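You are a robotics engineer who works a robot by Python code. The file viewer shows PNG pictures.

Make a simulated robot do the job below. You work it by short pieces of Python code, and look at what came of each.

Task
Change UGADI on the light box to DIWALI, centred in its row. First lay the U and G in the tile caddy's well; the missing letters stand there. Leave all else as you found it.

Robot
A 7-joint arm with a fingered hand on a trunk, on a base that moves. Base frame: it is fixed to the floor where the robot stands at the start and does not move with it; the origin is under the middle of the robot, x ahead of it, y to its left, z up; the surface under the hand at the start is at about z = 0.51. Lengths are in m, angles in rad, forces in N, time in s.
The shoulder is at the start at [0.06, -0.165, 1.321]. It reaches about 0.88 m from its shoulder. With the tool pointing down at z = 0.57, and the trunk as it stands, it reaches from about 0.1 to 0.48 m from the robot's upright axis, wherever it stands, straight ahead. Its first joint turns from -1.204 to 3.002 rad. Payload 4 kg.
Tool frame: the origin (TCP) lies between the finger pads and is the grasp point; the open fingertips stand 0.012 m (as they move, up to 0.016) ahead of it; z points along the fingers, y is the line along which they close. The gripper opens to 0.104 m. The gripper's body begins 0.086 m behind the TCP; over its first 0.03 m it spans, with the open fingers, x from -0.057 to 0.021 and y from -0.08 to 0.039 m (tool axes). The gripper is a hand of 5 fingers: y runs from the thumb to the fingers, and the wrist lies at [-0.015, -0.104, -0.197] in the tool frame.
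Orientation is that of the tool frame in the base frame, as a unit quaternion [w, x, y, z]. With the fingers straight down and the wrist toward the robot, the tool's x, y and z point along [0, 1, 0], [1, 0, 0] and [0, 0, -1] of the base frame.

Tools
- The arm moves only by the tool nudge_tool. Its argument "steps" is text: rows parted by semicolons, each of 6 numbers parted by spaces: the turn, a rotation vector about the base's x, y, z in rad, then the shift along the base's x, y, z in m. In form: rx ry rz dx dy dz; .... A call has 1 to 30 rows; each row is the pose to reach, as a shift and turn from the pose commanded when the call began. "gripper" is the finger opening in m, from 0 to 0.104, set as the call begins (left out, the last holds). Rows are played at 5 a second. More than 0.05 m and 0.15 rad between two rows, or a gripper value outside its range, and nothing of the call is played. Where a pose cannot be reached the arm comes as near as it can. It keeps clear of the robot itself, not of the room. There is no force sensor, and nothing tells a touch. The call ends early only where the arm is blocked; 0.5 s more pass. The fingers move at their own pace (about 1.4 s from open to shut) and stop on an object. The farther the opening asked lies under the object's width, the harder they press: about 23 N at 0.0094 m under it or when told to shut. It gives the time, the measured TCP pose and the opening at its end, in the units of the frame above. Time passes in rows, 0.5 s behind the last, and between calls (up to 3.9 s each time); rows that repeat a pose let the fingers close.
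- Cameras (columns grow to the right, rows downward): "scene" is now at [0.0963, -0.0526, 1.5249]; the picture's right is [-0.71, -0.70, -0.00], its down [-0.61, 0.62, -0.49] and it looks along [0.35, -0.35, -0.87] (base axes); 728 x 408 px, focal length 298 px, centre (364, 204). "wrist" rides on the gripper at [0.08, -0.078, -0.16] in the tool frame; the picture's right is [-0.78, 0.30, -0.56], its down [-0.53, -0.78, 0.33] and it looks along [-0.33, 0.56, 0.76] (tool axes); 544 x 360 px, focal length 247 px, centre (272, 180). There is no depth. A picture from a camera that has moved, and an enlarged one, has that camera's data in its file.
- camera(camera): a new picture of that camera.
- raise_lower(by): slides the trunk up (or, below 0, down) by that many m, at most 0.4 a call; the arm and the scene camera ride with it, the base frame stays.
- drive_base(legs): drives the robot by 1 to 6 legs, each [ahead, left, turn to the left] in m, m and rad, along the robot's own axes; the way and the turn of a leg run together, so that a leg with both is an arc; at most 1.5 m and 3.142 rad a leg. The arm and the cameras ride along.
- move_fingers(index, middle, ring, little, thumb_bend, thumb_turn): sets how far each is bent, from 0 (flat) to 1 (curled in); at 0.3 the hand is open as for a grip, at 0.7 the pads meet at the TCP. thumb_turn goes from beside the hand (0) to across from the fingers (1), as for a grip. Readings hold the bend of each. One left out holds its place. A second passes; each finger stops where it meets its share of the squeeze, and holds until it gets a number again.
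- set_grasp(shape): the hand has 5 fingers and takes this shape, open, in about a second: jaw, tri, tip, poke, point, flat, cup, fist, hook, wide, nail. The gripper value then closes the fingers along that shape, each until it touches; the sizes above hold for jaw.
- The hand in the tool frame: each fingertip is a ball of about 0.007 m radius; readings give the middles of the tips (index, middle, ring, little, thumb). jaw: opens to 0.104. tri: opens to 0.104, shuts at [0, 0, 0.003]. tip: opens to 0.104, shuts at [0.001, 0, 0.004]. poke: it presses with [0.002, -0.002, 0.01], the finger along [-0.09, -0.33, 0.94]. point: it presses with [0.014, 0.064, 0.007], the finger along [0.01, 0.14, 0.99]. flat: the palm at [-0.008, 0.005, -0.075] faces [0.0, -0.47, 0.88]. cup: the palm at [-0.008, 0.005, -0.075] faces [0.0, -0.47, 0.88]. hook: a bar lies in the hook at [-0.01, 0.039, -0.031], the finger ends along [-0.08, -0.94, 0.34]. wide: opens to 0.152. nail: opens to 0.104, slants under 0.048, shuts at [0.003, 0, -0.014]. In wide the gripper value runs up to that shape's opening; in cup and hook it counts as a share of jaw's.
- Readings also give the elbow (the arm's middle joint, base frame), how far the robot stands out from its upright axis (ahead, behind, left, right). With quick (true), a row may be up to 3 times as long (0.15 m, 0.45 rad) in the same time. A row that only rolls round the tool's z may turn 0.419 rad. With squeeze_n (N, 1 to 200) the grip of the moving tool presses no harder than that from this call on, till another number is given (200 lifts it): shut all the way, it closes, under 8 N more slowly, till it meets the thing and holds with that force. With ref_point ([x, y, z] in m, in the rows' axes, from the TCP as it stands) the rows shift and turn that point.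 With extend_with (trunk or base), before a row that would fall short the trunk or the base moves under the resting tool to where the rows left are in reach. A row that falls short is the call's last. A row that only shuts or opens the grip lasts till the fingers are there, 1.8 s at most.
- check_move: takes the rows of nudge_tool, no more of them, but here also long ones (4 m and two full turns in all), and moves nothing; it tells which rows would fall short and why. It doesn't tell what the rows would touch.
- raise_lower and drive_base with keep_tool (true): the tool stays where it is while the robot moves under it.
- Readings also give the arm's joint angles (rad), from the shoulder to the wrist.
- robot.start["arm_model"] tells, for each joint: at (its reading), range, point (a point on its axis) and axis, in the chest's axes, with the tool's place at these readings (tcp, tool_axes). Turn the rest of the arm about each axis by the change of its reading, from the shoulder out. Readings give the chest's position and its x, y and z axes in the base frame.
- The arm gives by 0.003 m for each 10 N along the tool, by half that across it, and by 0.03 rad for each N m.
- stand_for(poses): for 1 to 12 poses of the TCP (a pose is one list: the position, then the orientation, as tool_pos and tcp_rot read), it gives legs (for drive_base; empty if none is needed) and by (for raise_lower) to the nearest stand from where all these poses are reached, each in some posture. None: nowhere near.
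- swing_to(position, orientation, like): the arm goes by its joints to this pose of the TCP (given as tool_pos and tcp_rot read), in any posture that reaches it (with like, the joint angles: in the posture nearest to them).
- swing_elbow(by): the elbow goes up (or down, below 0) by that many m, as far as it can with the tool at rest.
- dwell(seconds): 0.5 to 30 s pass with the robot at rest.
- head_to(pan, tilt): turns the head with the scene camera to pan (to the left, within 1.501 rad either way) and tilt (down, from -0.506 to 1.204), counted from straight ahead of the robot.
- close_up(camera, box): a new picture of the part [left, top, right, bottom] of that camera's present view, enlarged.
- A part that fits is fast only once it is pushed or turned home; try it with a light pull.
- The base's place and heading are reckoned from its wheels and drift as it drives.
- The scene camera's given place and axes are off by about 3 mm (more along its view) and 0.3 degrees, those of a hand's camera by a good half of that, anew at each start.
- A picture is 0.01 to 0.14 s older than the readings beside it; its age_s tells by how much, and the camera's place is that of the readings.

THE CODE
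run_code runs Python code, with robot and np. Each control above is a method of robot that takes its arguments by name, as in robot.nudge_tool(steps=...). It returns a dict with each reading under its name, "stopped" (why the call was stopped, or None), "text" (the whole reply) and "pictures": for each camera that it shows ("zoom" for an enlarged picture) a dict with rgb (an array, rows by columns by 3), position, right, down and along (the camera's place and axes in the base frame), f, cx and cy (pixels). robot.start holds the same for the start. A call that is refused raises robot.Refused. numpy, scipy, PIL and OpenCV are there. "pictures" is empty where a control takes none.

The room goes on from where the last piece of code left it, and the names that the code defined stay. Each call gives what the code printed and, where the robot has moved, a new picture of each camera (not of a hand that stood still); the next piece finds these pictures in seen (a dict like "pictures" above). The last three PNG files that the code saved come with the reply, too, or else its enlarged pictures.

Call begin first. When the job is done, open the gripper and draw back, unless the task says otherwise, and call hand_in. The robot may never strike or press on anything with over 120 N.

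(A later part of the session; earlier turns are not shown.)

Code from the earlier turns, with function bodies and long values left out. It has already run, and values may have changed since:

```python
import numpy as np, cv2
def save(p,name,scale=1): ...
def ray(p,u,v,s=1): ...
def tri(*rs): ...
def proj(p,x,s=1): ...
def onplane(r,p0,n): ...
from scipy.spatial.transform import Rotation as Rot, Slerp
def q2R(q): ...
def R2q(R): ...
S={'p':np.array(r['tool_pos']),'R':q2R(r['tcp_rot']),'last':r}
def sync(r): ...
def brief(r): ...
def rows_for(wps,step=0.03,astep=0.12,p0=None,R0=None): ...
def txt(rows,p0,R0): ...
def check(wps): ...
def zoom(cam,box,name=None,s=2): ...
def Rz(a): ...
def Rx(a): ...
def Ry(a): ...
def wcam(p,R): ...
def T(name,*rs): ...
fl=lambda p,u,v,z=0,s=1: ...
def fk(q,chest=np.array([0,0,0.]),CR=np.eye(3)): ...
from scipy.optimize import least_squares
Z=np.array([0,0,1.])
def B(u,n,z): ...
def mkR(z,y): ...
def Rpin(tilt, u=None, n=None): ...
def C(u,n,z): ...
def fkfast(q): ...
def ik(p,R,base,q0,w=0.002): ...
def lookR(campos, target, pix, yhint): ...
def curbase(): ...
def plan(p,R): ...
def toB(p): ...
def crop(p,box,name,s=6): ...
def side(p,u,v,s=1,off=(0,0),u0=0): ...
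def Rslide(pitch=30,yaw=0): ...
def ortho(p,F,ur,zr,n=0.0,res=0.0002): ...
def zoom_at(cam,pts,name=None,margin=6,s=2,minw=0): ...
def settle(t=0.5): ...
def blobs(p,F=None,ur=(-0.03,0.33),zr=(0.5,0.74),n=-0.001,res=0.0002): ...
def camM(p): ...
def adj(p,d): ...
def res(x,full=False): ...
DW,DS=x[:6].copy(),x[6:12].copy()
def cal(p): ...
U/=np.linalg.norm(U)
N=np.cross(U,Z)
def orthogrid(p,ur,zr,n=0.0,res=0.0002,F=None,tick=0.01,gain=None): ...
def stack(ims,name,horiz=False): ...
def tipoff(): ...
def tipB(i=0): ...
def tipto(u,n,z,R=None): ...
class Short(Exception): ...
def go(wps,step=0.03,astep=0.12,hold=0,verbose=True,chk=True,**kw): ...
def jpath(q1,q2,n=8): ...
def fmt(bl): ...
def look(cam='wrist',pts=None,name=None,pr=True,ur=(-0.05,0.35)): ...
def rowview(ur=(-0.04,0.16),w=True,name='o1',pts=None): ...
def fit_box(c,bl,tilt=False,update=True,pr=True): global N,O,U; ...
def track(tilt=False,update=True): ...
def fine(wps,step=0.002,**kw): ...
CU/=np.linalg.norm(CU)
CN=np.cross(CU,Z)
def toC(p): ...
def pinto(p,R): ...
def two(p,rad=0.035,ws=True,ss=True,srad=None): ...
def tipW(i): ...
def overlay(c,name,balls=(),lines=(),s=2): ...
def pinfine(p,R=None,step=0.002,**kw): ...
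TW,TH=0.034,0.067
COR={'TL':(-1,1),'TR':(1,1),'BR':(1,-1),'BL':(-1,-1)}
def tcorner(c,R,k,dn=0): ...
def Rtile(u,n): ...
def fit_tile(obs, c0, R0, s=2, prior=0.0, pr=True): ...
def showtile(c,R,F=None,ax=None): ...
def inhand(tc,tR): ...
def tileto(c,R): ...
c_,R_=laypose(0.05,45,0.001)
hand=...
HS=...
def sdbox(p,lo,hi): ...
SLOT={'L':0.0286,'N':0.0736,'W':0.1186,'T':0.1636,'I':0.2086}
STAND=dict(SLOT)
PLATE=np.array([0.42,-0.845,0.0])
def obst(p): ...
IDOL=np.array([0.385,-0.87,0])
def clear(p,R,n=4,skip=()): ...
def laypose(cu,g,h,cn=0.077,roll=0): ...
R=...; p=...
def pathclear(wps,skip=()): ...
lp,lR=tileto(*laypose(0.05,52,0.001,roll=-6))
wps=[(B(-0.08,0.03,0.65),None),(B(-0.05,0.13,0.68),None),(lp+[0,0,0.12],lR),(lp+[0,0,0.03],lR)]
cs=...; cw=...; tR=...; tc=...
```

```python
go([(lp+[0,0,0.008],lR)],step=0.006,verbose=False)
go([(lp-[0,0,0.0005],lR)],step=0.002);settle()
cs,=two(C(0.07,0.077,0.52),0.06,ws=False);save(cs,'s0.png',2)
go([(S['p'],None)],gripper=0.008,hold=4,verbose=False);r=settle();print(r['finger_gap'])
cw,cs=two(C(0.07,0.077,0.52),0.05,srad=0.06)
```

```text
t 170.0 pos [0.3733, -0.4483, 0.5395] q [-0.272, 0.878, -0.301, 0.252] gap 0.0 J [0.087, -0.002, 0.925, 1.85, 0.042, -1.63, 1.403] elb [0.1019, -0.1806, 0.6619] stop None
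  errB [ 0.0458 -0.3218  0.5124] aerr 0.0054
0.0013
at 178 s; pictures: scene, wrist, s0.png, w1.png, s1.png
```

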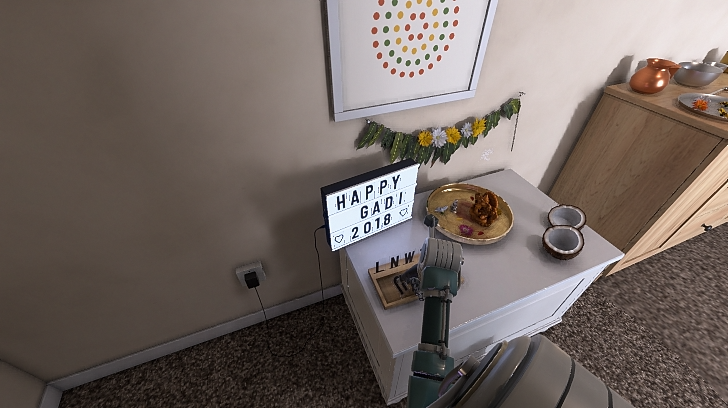

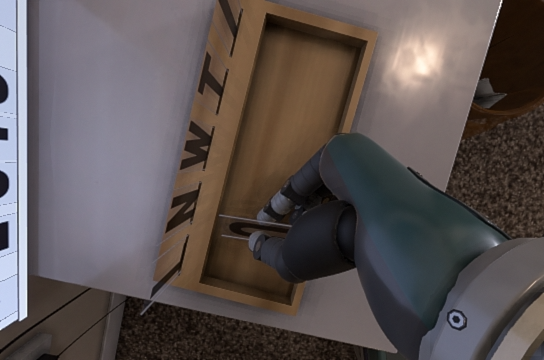

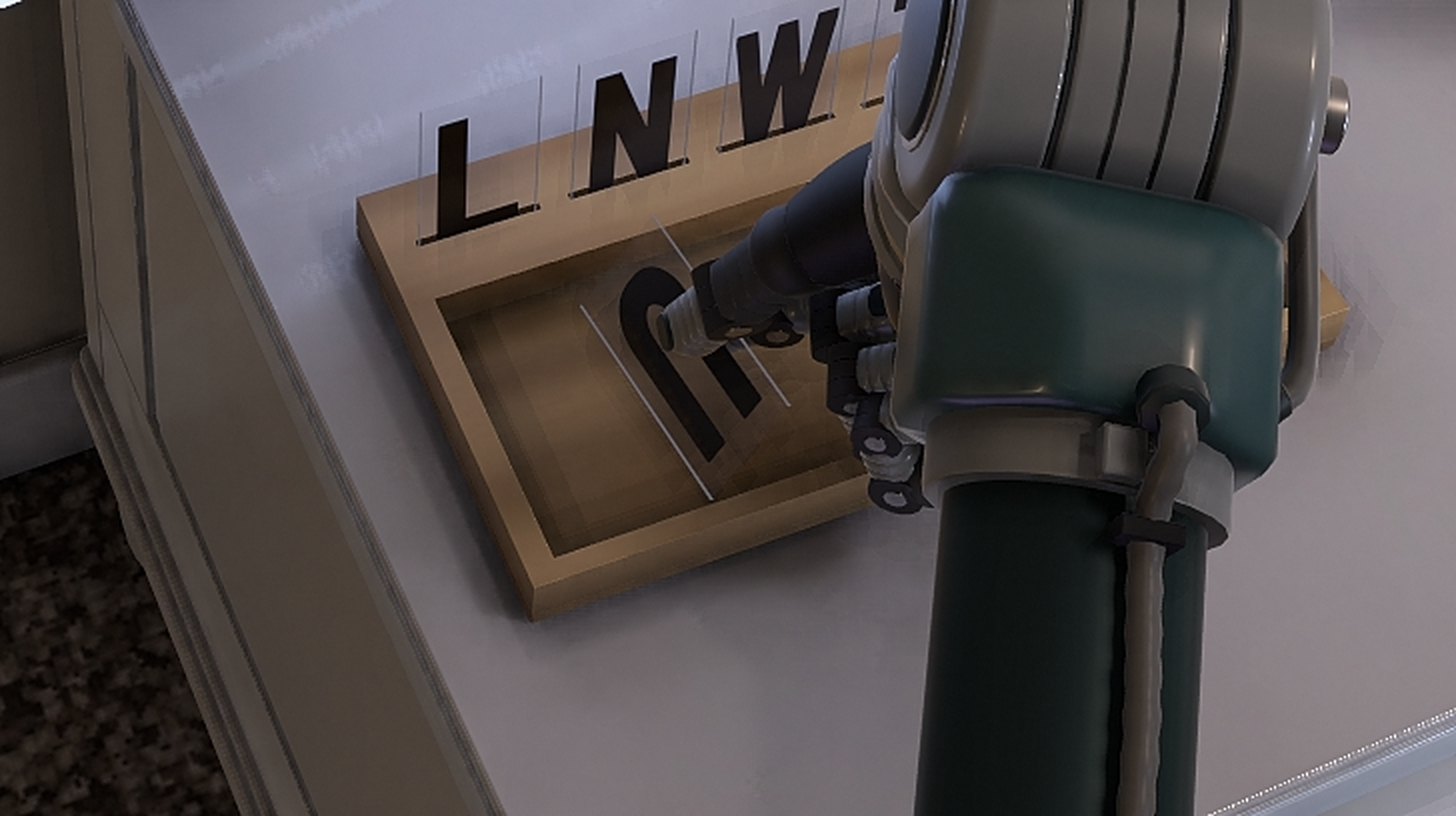

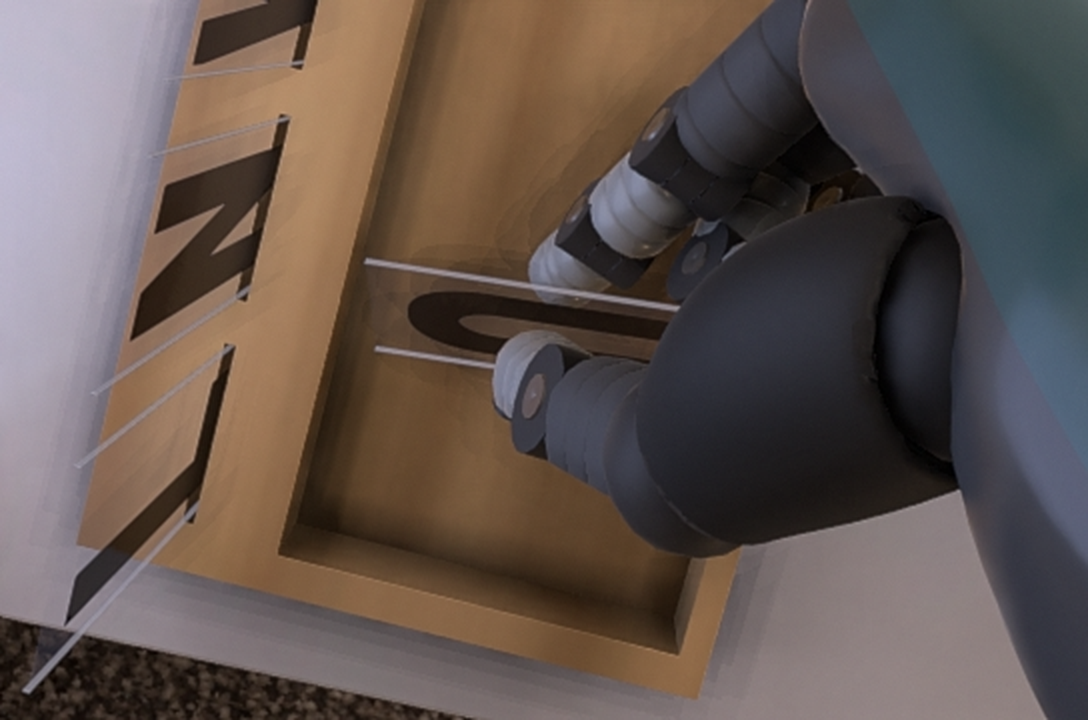

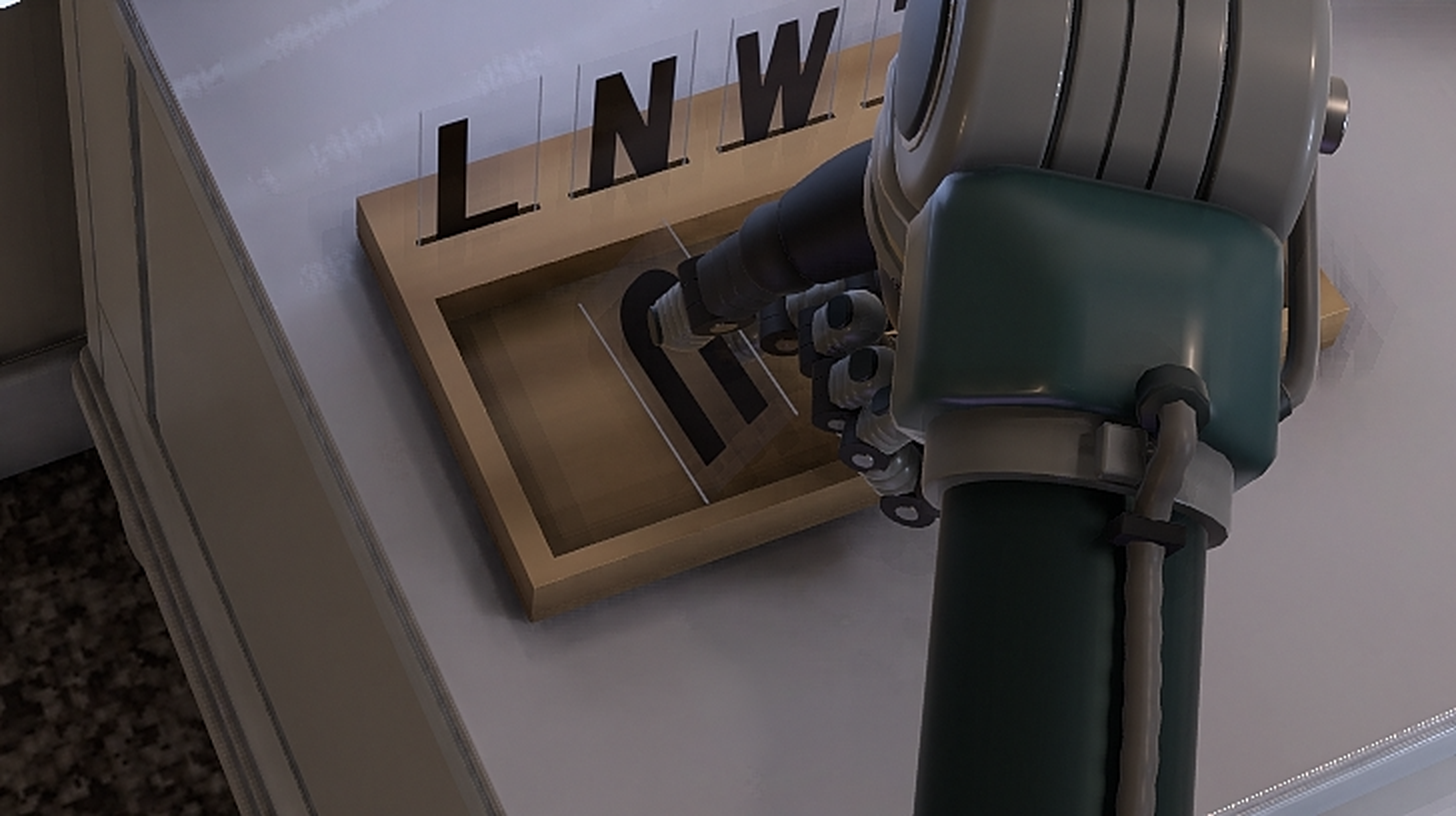

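```python
p0=S['p'].copy()
go([(p0+0.012*CU+0.002*Z,None),(p0+0.03*CU+0.008*Z,None)],step=0.002,verbose=False)
go([(p0+0.04*CU+0.10*Z,None)],step=0.015,verbose=False);r=settle()
cw,cs=two(C(0.07,0.077,0.52),0.05,srad=0.06)
```

```text
at 187 s; pictures: scene, wrist, w1.png, s1.png
```

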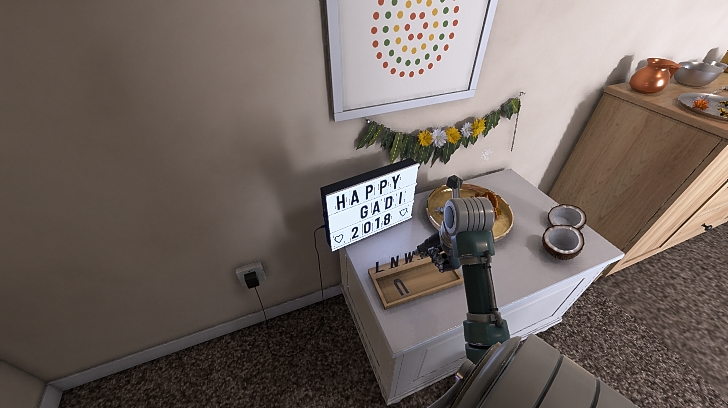

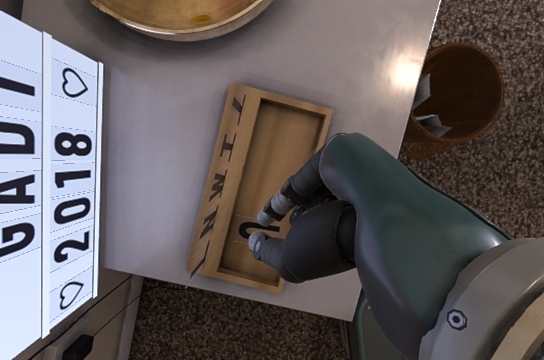

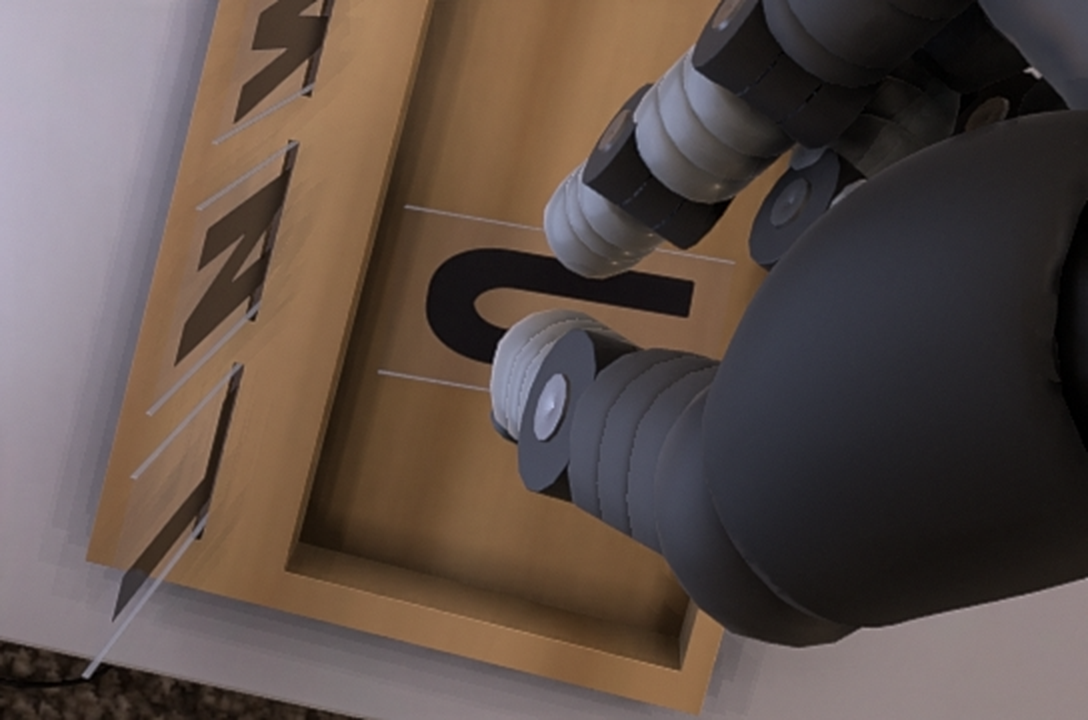

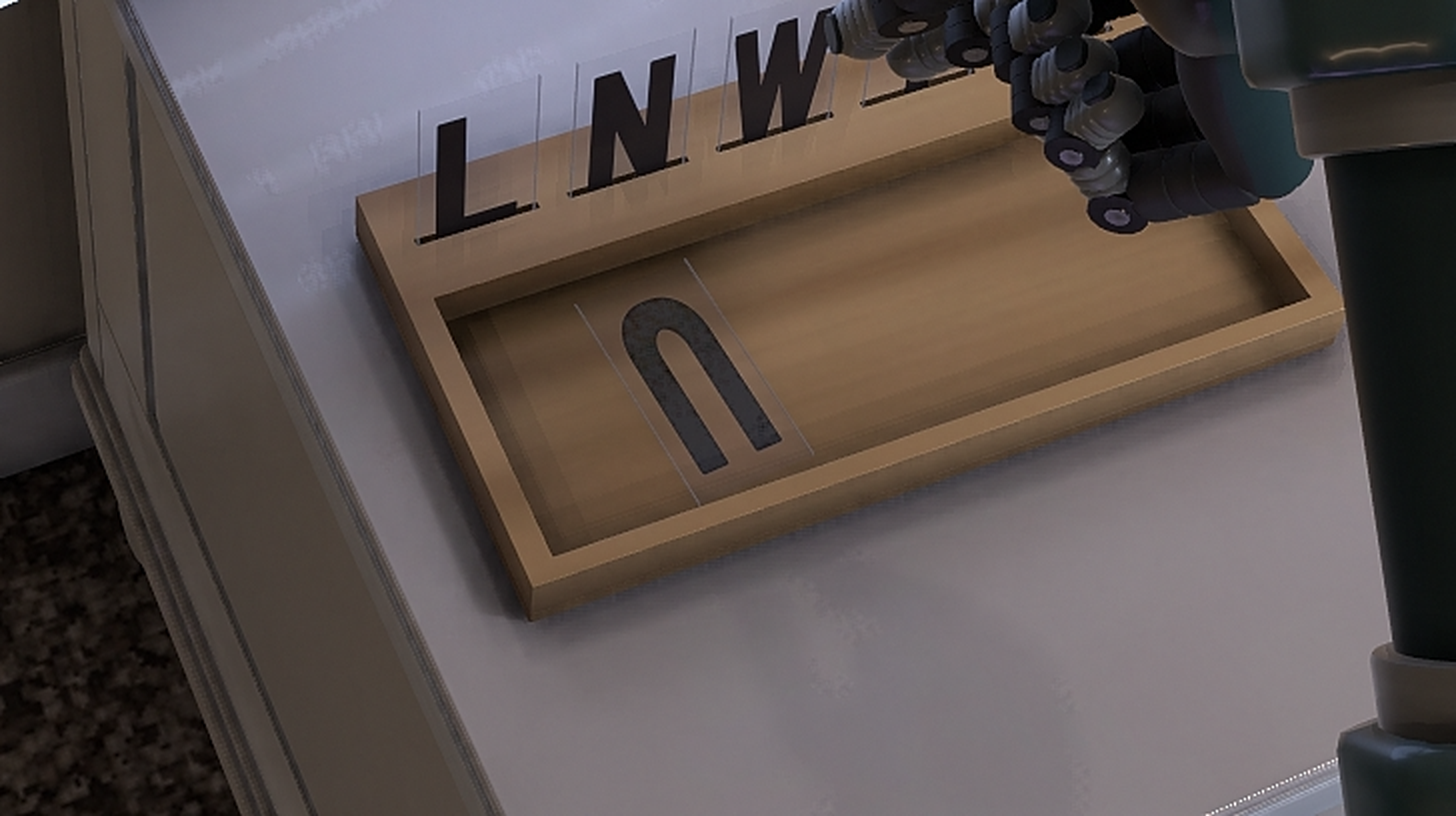

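```python
RS=Rslide(28,0)
go([(S['p']+[0,0,0.05],None),tipto(0.10,0.11,0.68)],squeeze_n=20)
r=robot.set_grasp(shape='point');r=settle(1);print(r['fingertips'],r['bend'])
go([tipto(0.134,0.03,0.618)])
fine([tipto(0.134,0.012,0.618)],step=0.004)
c=track()
bl=rowview((0.02,0.22))
```

```text
t 191.6 pos [0.4856, -0.3966, 0.6683] q [0.059, 0.852, -0.1, 0.511] gap 0.0013 J [-0.171, 0.204, 0.143, 2.04, -0.7, -1.127, 2.234] elb [0.0253, -0.2393, 0.6667] stop None
  errB [-0.8468  1.0482  0.3606] aerr 0.0025
[[0.0134, 0.0624, 0.0006], [-0.0099, -0.0075, -0.0571], [-0.0251, -0.0101, -0.062], [-0.0364, -0.0094, -0.0679], [0.0185, 0.0307, -0.027]] [0.28, 1.0, 1.0, 1.0, 0.98, 0.87]
t 195.6 pos [0.5537, -0.4477, 0.6067] q [0.058, 0.851, -0.101, 0.512] gap 0.0001 J [0.014, 0.255, 0.161, 1.634, -0.728, -0.927, 2.358] elb [0.084, -0.2547, 0.6696] stop None
  errB [-0.8184  3.004   0.7606] aerr 0.0048
tip [135.5  11.5 617.4] [0.0134, 0.0624, 0.0006] 0.28 errB [1.  0.2 0.2]
box: n=6 du 0.1 dnL 0.1 dnR -0.1 tilt(mm at row) 0.0 rms 0.06 | total L [ 4.3 -2.5] R [-0.2 -1.4]
mid (202.5,620.0,970) (246.1,620.0,429)
s (41.6,691.3,863) (84.7,688.7,812) (129.1,696.3,730) (176.5,696.1,728) (220.7,696.2,651) (201.9,620.0,983) (246.2,620.0,440) (200.5,547.8,1015)
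w (42.0,691.9,867) (85.3,689.2,802) (129.8,697.0,707) (177.3,697.2,687) (202.9,620.7,881) (247.2,620.8,360)
at 197 s; pictures: scene, wrist, o1.png
```

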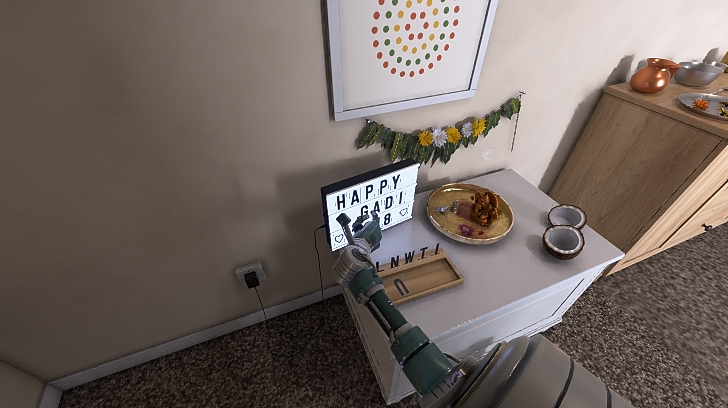

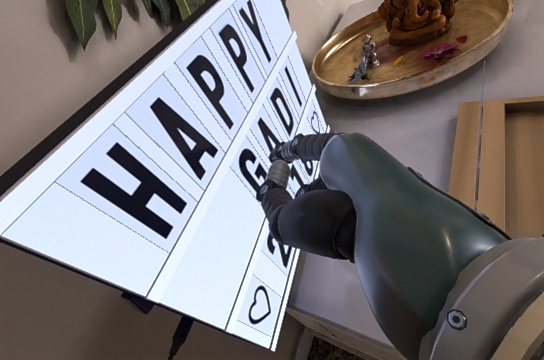

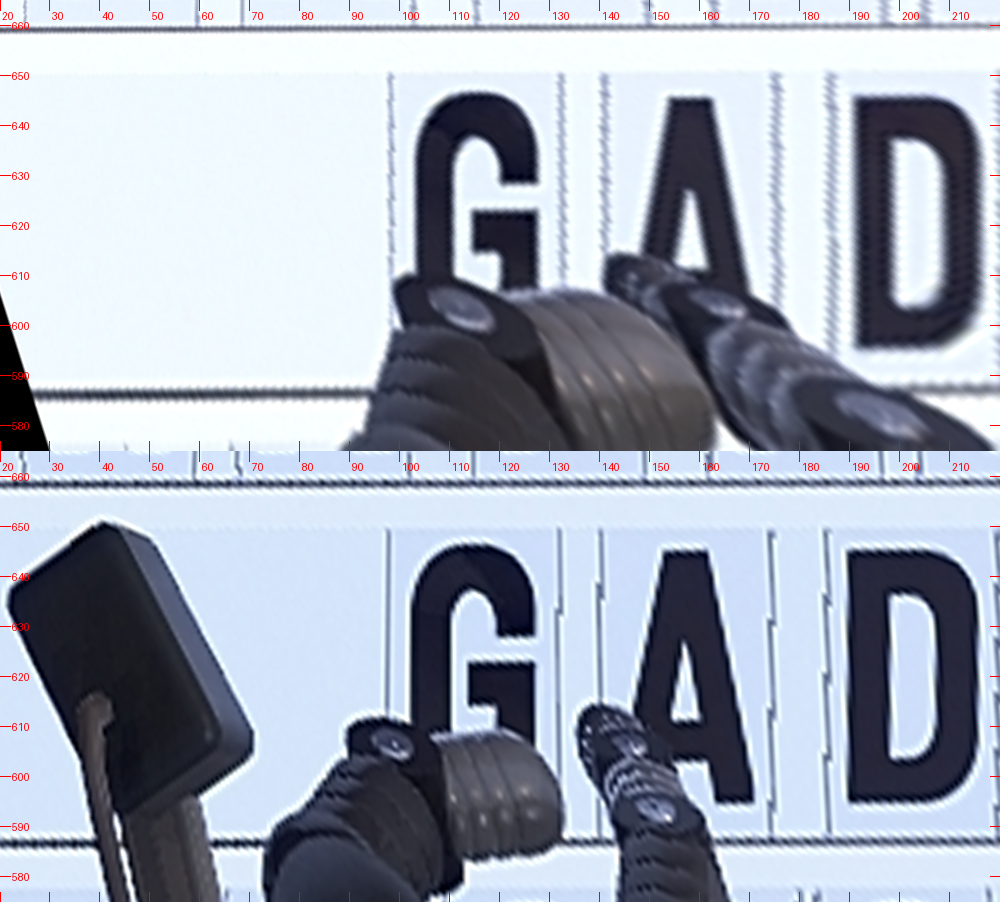

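```python
fine([tipto(0.134,0.0054,0.618)])
c=track(tilt=True,update=False)
fine([tipto(0.11,0.0054,0.618)])
c=track(tilt=True,update=False)
bl=rowview((0.0,0.2))
```

```text
tip [135.3   5.  617.3] [0.0138, 0.0628, 0.0002] 0.28 errB [ 0.5 -0.1 -0.4]
box: n=6 du -0.1 dnL -0.1 dnR -0.3 tilt(mm at row) 1.4 rms 0.06 | total L [ 4.4 -2.4] R [ 0.1 -1.4]
mid (201.2,622.3,986) (244.8,622.4,435)
tip [109.8   6.5 618.4] [0.0136, 0.0622, -0.0007] 0.29 errB [-0.4  0.7  0.3]
box: n=7 du -0.2 dnL -0.0 dnR -0.1 tilt(mm at row) 0.1 rms 0.07 | total L [ 4.4 -2.3] R [-0.  -1.3]
mid (156.3,620.8,798) (202.3,620.1,964) (246.1,620.0,427)
s (41.4,691.8,865) (84.5,689.1,813) (129.0,696.7,725) (176.2,696.6,731) (220.5,696.6,650) (156.4,618.3,808) (201.8,620.3,977) (246.1,620.2,434) (165.1,550.3,562) (200.4,548.0,1017)
w (42.9,692.5,840) (86.0,689.7,772) (130.3,697.3,673) (202.9,621.3,802) (247.3,621.0,310)
at 203 s; pictures: scene, wrist, o1.png
```

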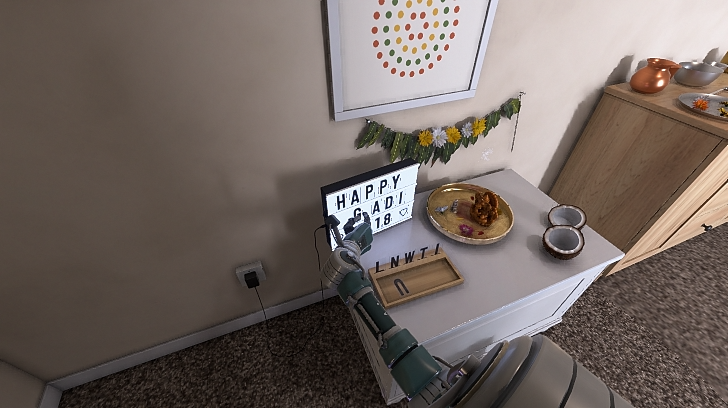

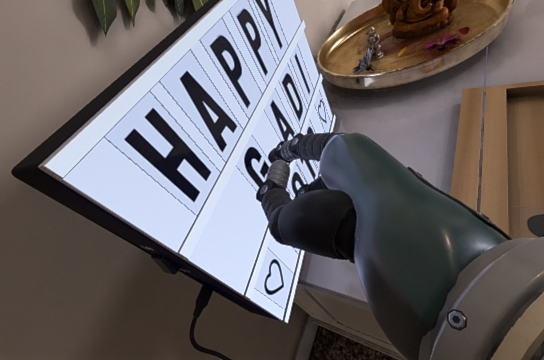

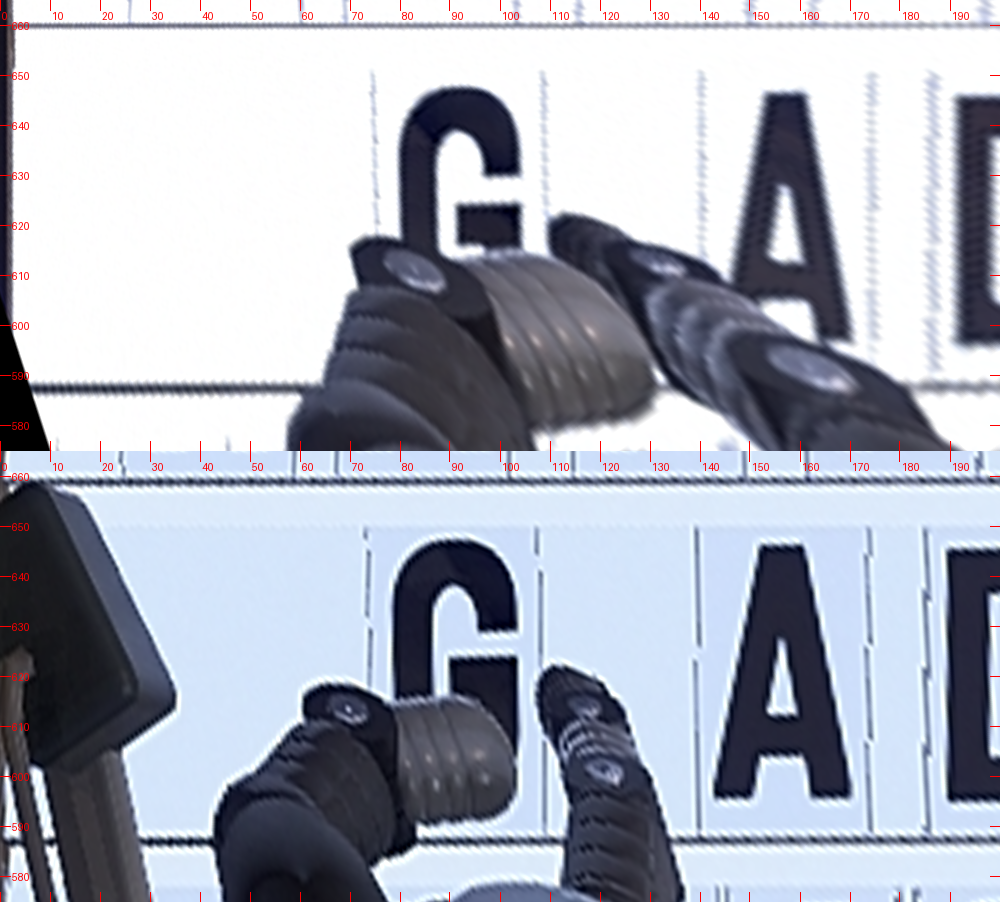

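```python
fine([tipto(0.10,0.0056,0.615),tipto(0.05,0.0056,0.615)])
c=track()
bl=rowview(w=False,name='o0')
fine([tipto(0.019,0.0058,0.615)])
bl=rowview(w=False)
fine([tipto(0.019,0.012,0.615),tipto(0.02,0.03,0.617)],step=0.003)
go([tipto(0.0,0.09,0.64)],verbose=False);settle()
c=track()
stack([orthogrid(c,(-0.04,0.08),(0.575,0.665),0,0.00015)],'o2')
```

```text
tip [ 49.2   5.5 614.8] [0.013, 0.0632, -0.001] 0.29 errB [-2.  -0.9  0.1]
box: n=8 du -0.3 dnL -0.8 dnR -0.2 tilt(mm at row) 0.0 rms 0.15 | total L [ 5.2 -2.3] R [ 0.1 -1.2]
mid (156.7,620.6,804) (202.7,620.0,976) (246.3,620.0,434)
s (41.7,691.3,860) (84.9,688.7,813) (129.3,696.0,728) (176.6,696.2,729) (220.8,696.4,650) (156.7,617.9,807) (202.0,620.0,978) (246.3,620.0,435) (125.9,548.1,931) (165.4,550.0,558) (200.7,547.8,1011)
tip [ 21.3   4.7 615.1] [0.014, 0.0638, 0.0002] 0.29 errB [ 0.4 -0.5  0.1]
s (41.6,691.6,860) (84.8,688.9,812) (129.2,696.2,733) (176.5,696.4,728) (220.7,696.4,650) (156.6,618.1,806) (202.0,620.2,978) (246.3,620.1,435) (82.2,548.1,757) (125.8,548.3,932) (165.3,550.2,560) (200.6,547.9,1012)
tip [ 23.1  28.2 617. ] [0.014, 0.0638, 0.0002] 0.28 errB [ 1.3 -1.1 -0. ]
box: n=9 du -0.1 dnL -0.4 dnR 0.2 tilt(mm at row) 0.0 rms 0.20 | total L [ 5.7 -2.3] R [-0.1 -1. ]
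mid (156.8,620.6,805) (202.6,620.0,975) (246.3,620.1,434)
at 219 s; pictures: scene, wrist, o0.png, o1.png, o2.png
```

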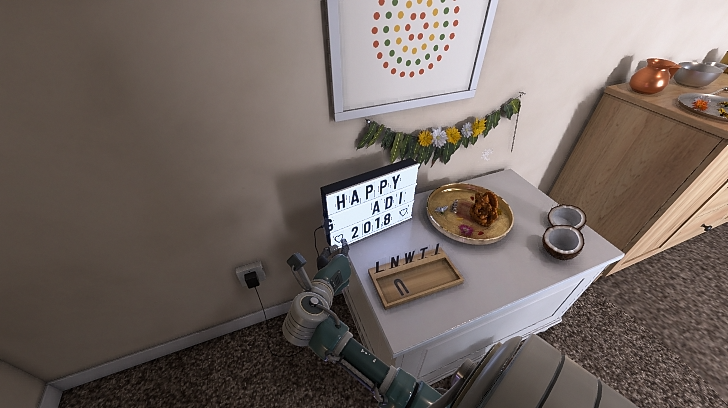

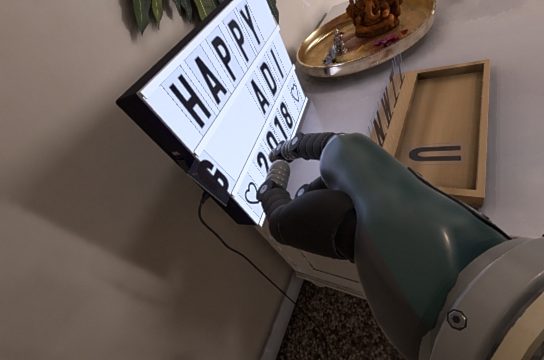

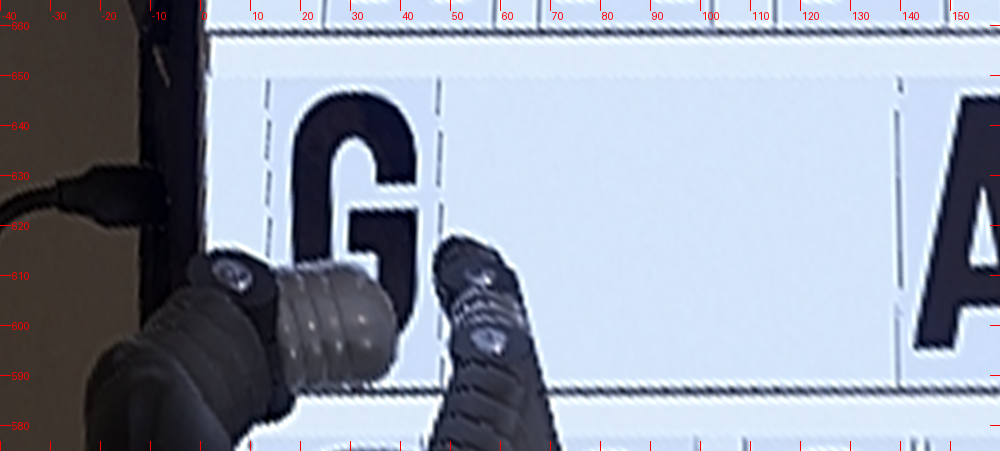

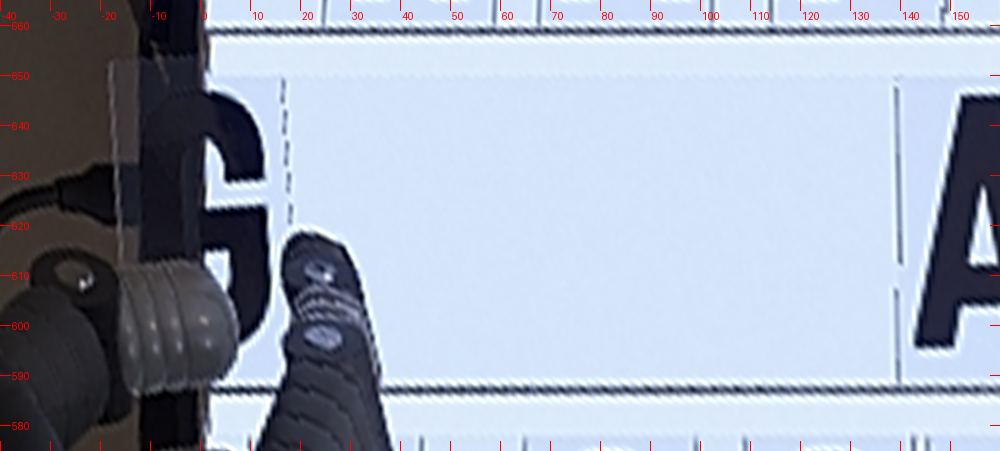

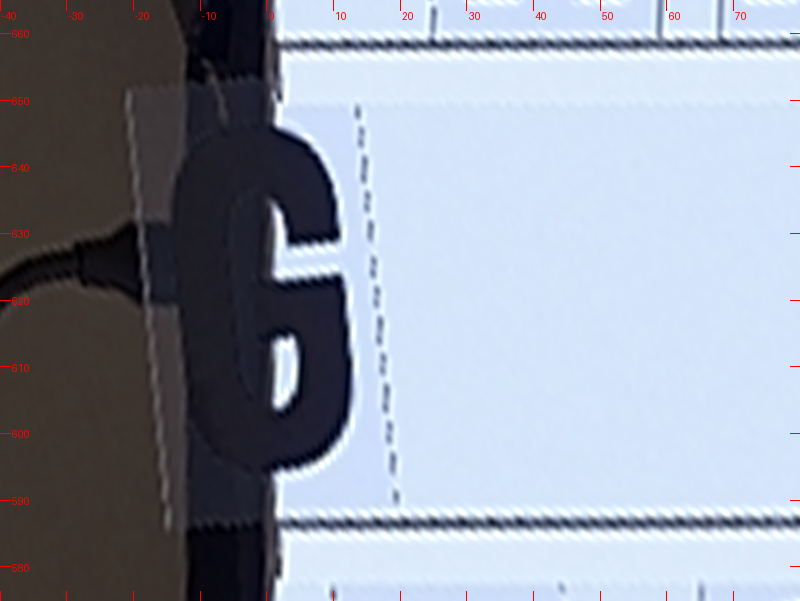

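```python
RL=Rpin(60);PO=np.array([0.001,-0.0015,0.0035])
go([(B(-0.08,0.10,0.66),None)],verbose=False)
r=robot.set_grasp(shape='tip');S['last']=r
go([pinto(B(-0.09,0.06,0.66),RL)],gripper=0.014)
go([pinto(B(-0.07,-0.0005,0.645),RL),pinto(B(-0.04,-0.0005,0.625),RL)],step=0.01); r=settle(1)
pinfine(B(-0.025,-0.0003,0.623),step=0.003)
pinfine(B(-0.0105,-0.0003,0.623))
cw,cs=two(B(-0.008,0,0.622))
```

```text
t 225.9 pos [0.5751, -0.2839, 0.6637] q [0.309, 0.681, 0.536, -0.392] gap 0.0137 J [0.627, 0.428, -0.805, 1.522, -0.457, -1.817, 0.302] elb [0.2545, -0.2917, 0.7521] stop None
  errB [-0.0262 -1.0033  1.084 ] aerr 0.0023
t 228.6 pos [0.6226, -0.3469, 0.6288] q [0.308, 0.68, 0.536, -0.393] gap 0.0137 J [0.684, 0.449, -0.787, 1.25, -0.407, -1.571, 0.361] elb [0.2678, -0.2961, 0.7643] stop None
  errB [ 0.1111 -1.4254  1.184 ] aerr 0.0028
idx [-25.3 -15.4 623.6] thumb [-24.9  12.4 625. ] gap 0.0137 errB [-0.3 -1.1  0.6]
idx [-11.4 -14.7 622.6] thumb [-11.   13.1 624. ] gap 0.0137 errB [-0.8 -0.4 -0.4]
at 234 s; pictures: scene, wrist, w1.png, s1.png
```

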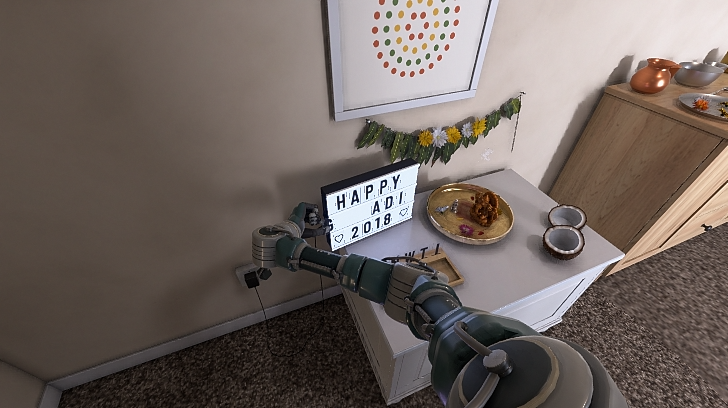

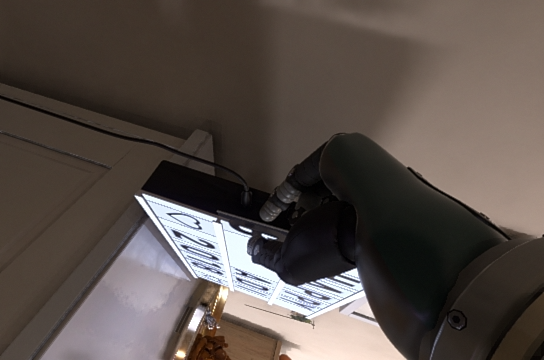

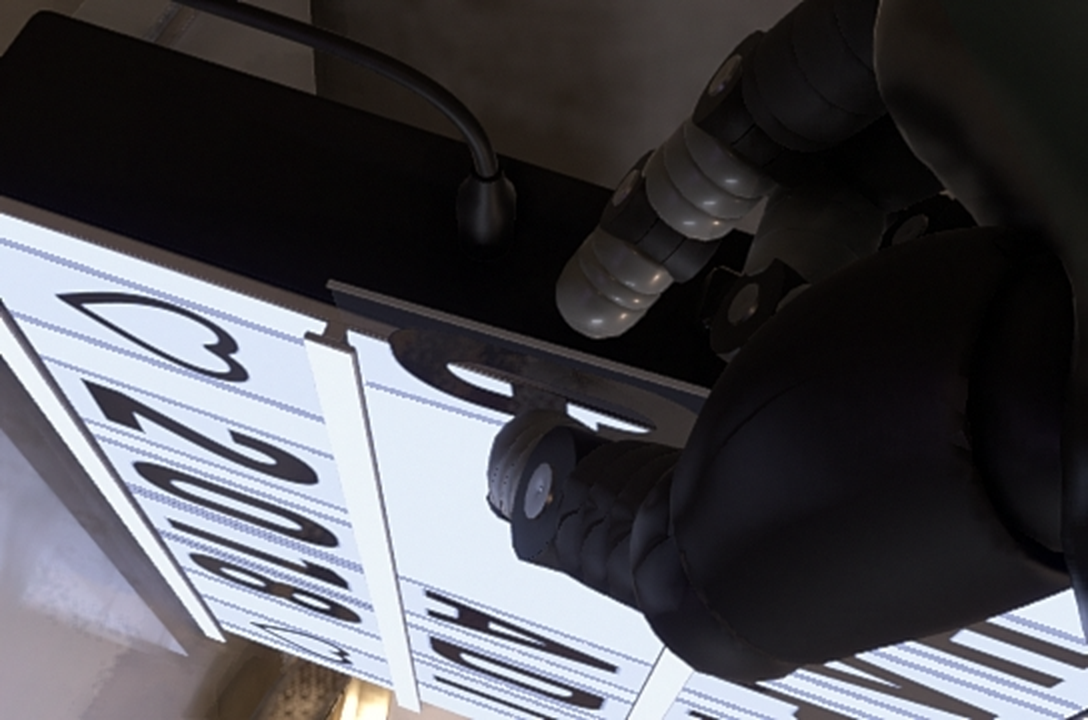

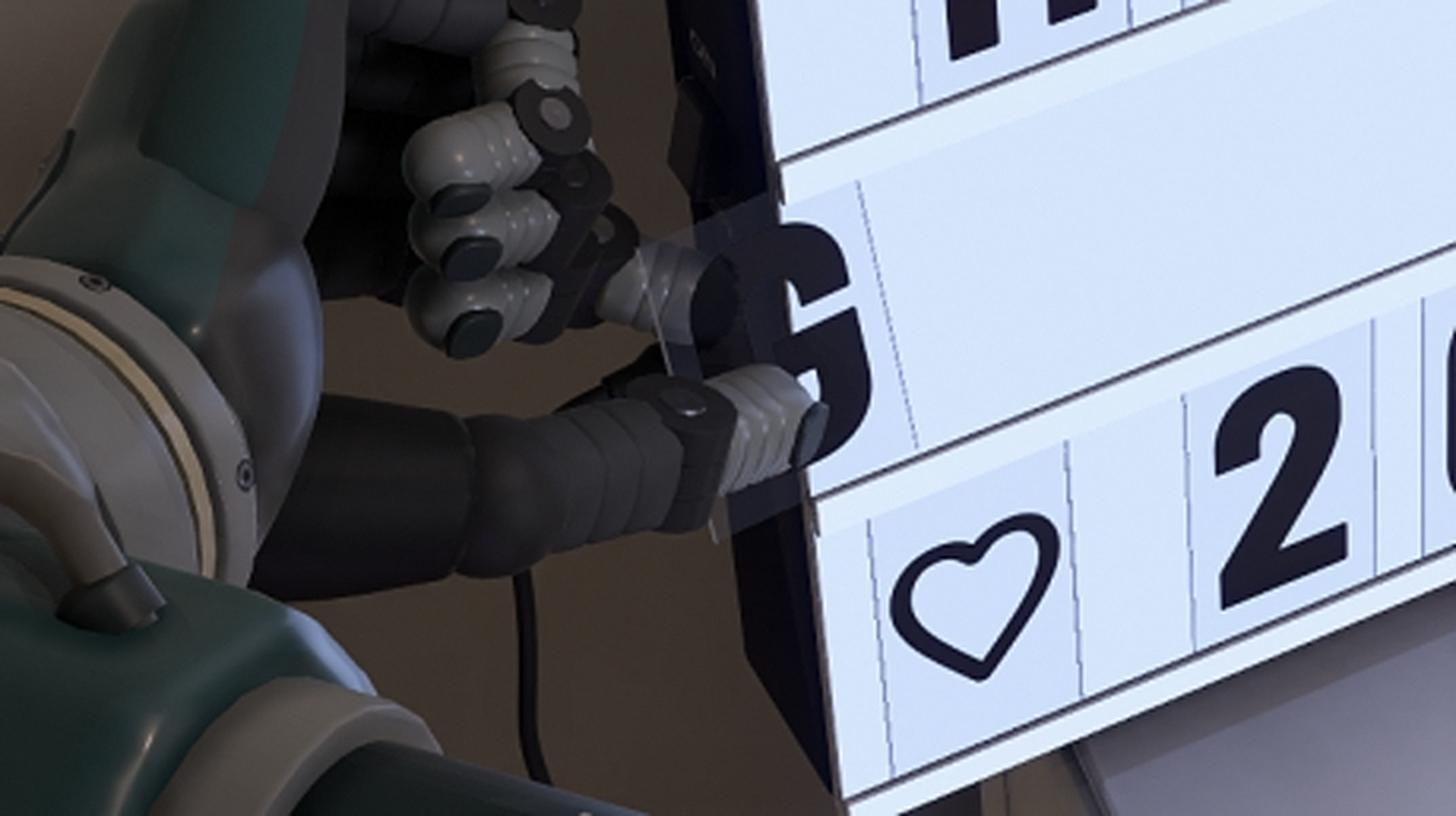

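```python
r=go([(S['p'],None)],gripper=0.0,squeeze_n=6,hold=6,verbose=False); r=settle(1)
print(r['finger_gap'],tipB(0),tipB(4))
c=track(update=False)
p0=S['p'].copy()
go([(p0-0.008*U-0.0006*Z,None)],step=0.0015,verbose=False);settle()
c=track(update=False)
cs,=two(B(-0.01,0,0.622),0.03,ws=False)
```

```text
0.0 [-10.5553  -7.3017 622.019 ] [-10.5403   3.1973 623.0595]
box: n=9 du 0.0 dnL -0.9 dnR -0.0 tilt(mm at row) 0.0 rms 0.21 | total L [ 6.5 -2.5] R [-0. -1.]
mid (156.5,621.0,804) (202.3,620.4,977) (246.2,620.3,435)
box: n=9 du -0.0 dnL -0.8 dnR 0.1 tilt(mm at row) 0.0 rms 0.20 | total L [ 6.4 -2.5] R [-0.2 -0.9]
mid (156.5,621.0,805) (202.5,620.2,977) (246.2,620.2,436)
at 239 s; pictures: scene, wrist, s1.png
```

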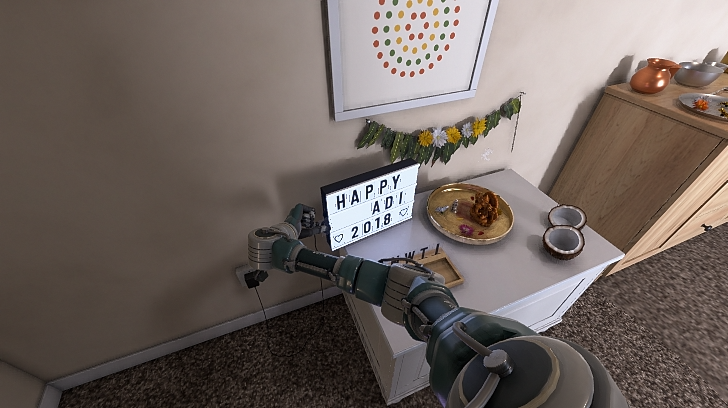

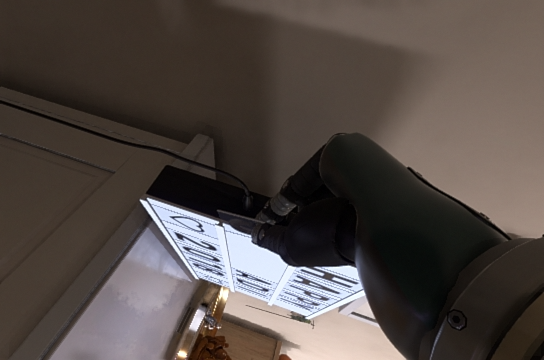

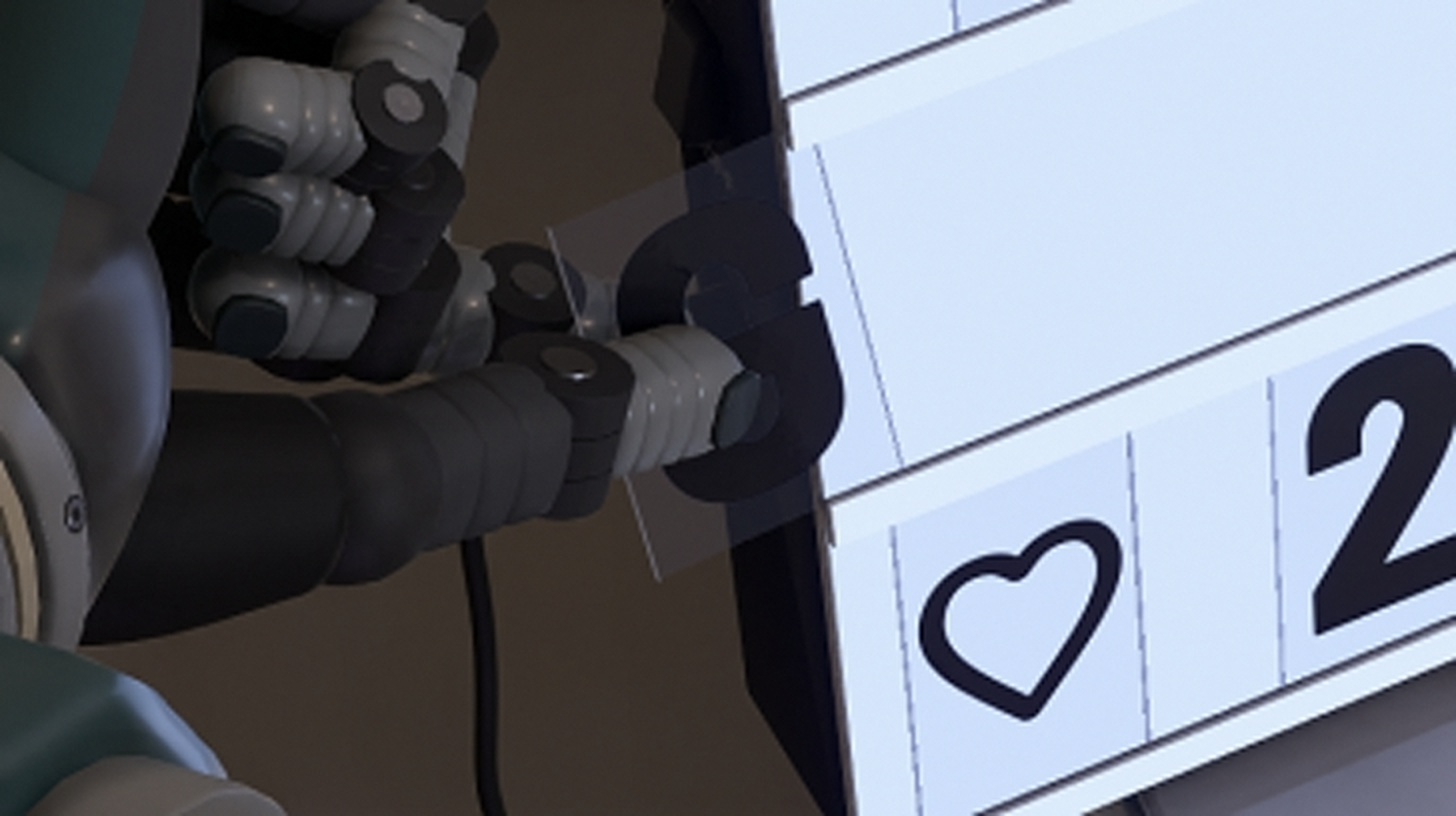

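```python
go([(p0-0.032*U-0.0006*Z,None)],step=0.002,verbose=False);r=settle()
c=track()
print(r['finger_gap'],r['fingertips'])
cw=adj(zoom_at('wrist',[B(u,0,z) for u in (-0.055,0.0) for z in (0.58,0.66)],'w2'),DW)
cs=adj(zoom_at('scene',[B(u,0,z) for u in (-0.07,0.02) for z in (0.58,0.66)],'s2'),DS)
```

```text
box: n=9 du -0.0 dnL -0.7 dnR 0.1 tilt(mm at row) 0.0 rms 0.21 | total L [ 6.4 -2.5] R [-0.2 -0.9]
mid (156.7,620.6,804) (202.6,620.0,975) (246.3,620.1,434)
0.0 [[0.001, 0.0049, 0.0041], [-0.0095, -0.0035, -0.0576], [-0.0249, -0.0043, -0.0664], [-0.0368, -0.0068, -0.0712], [-0.0007, -0.0057, 0.0029]]
at 242 s; pictures: scene, wrist, w2.png, s2.png
```

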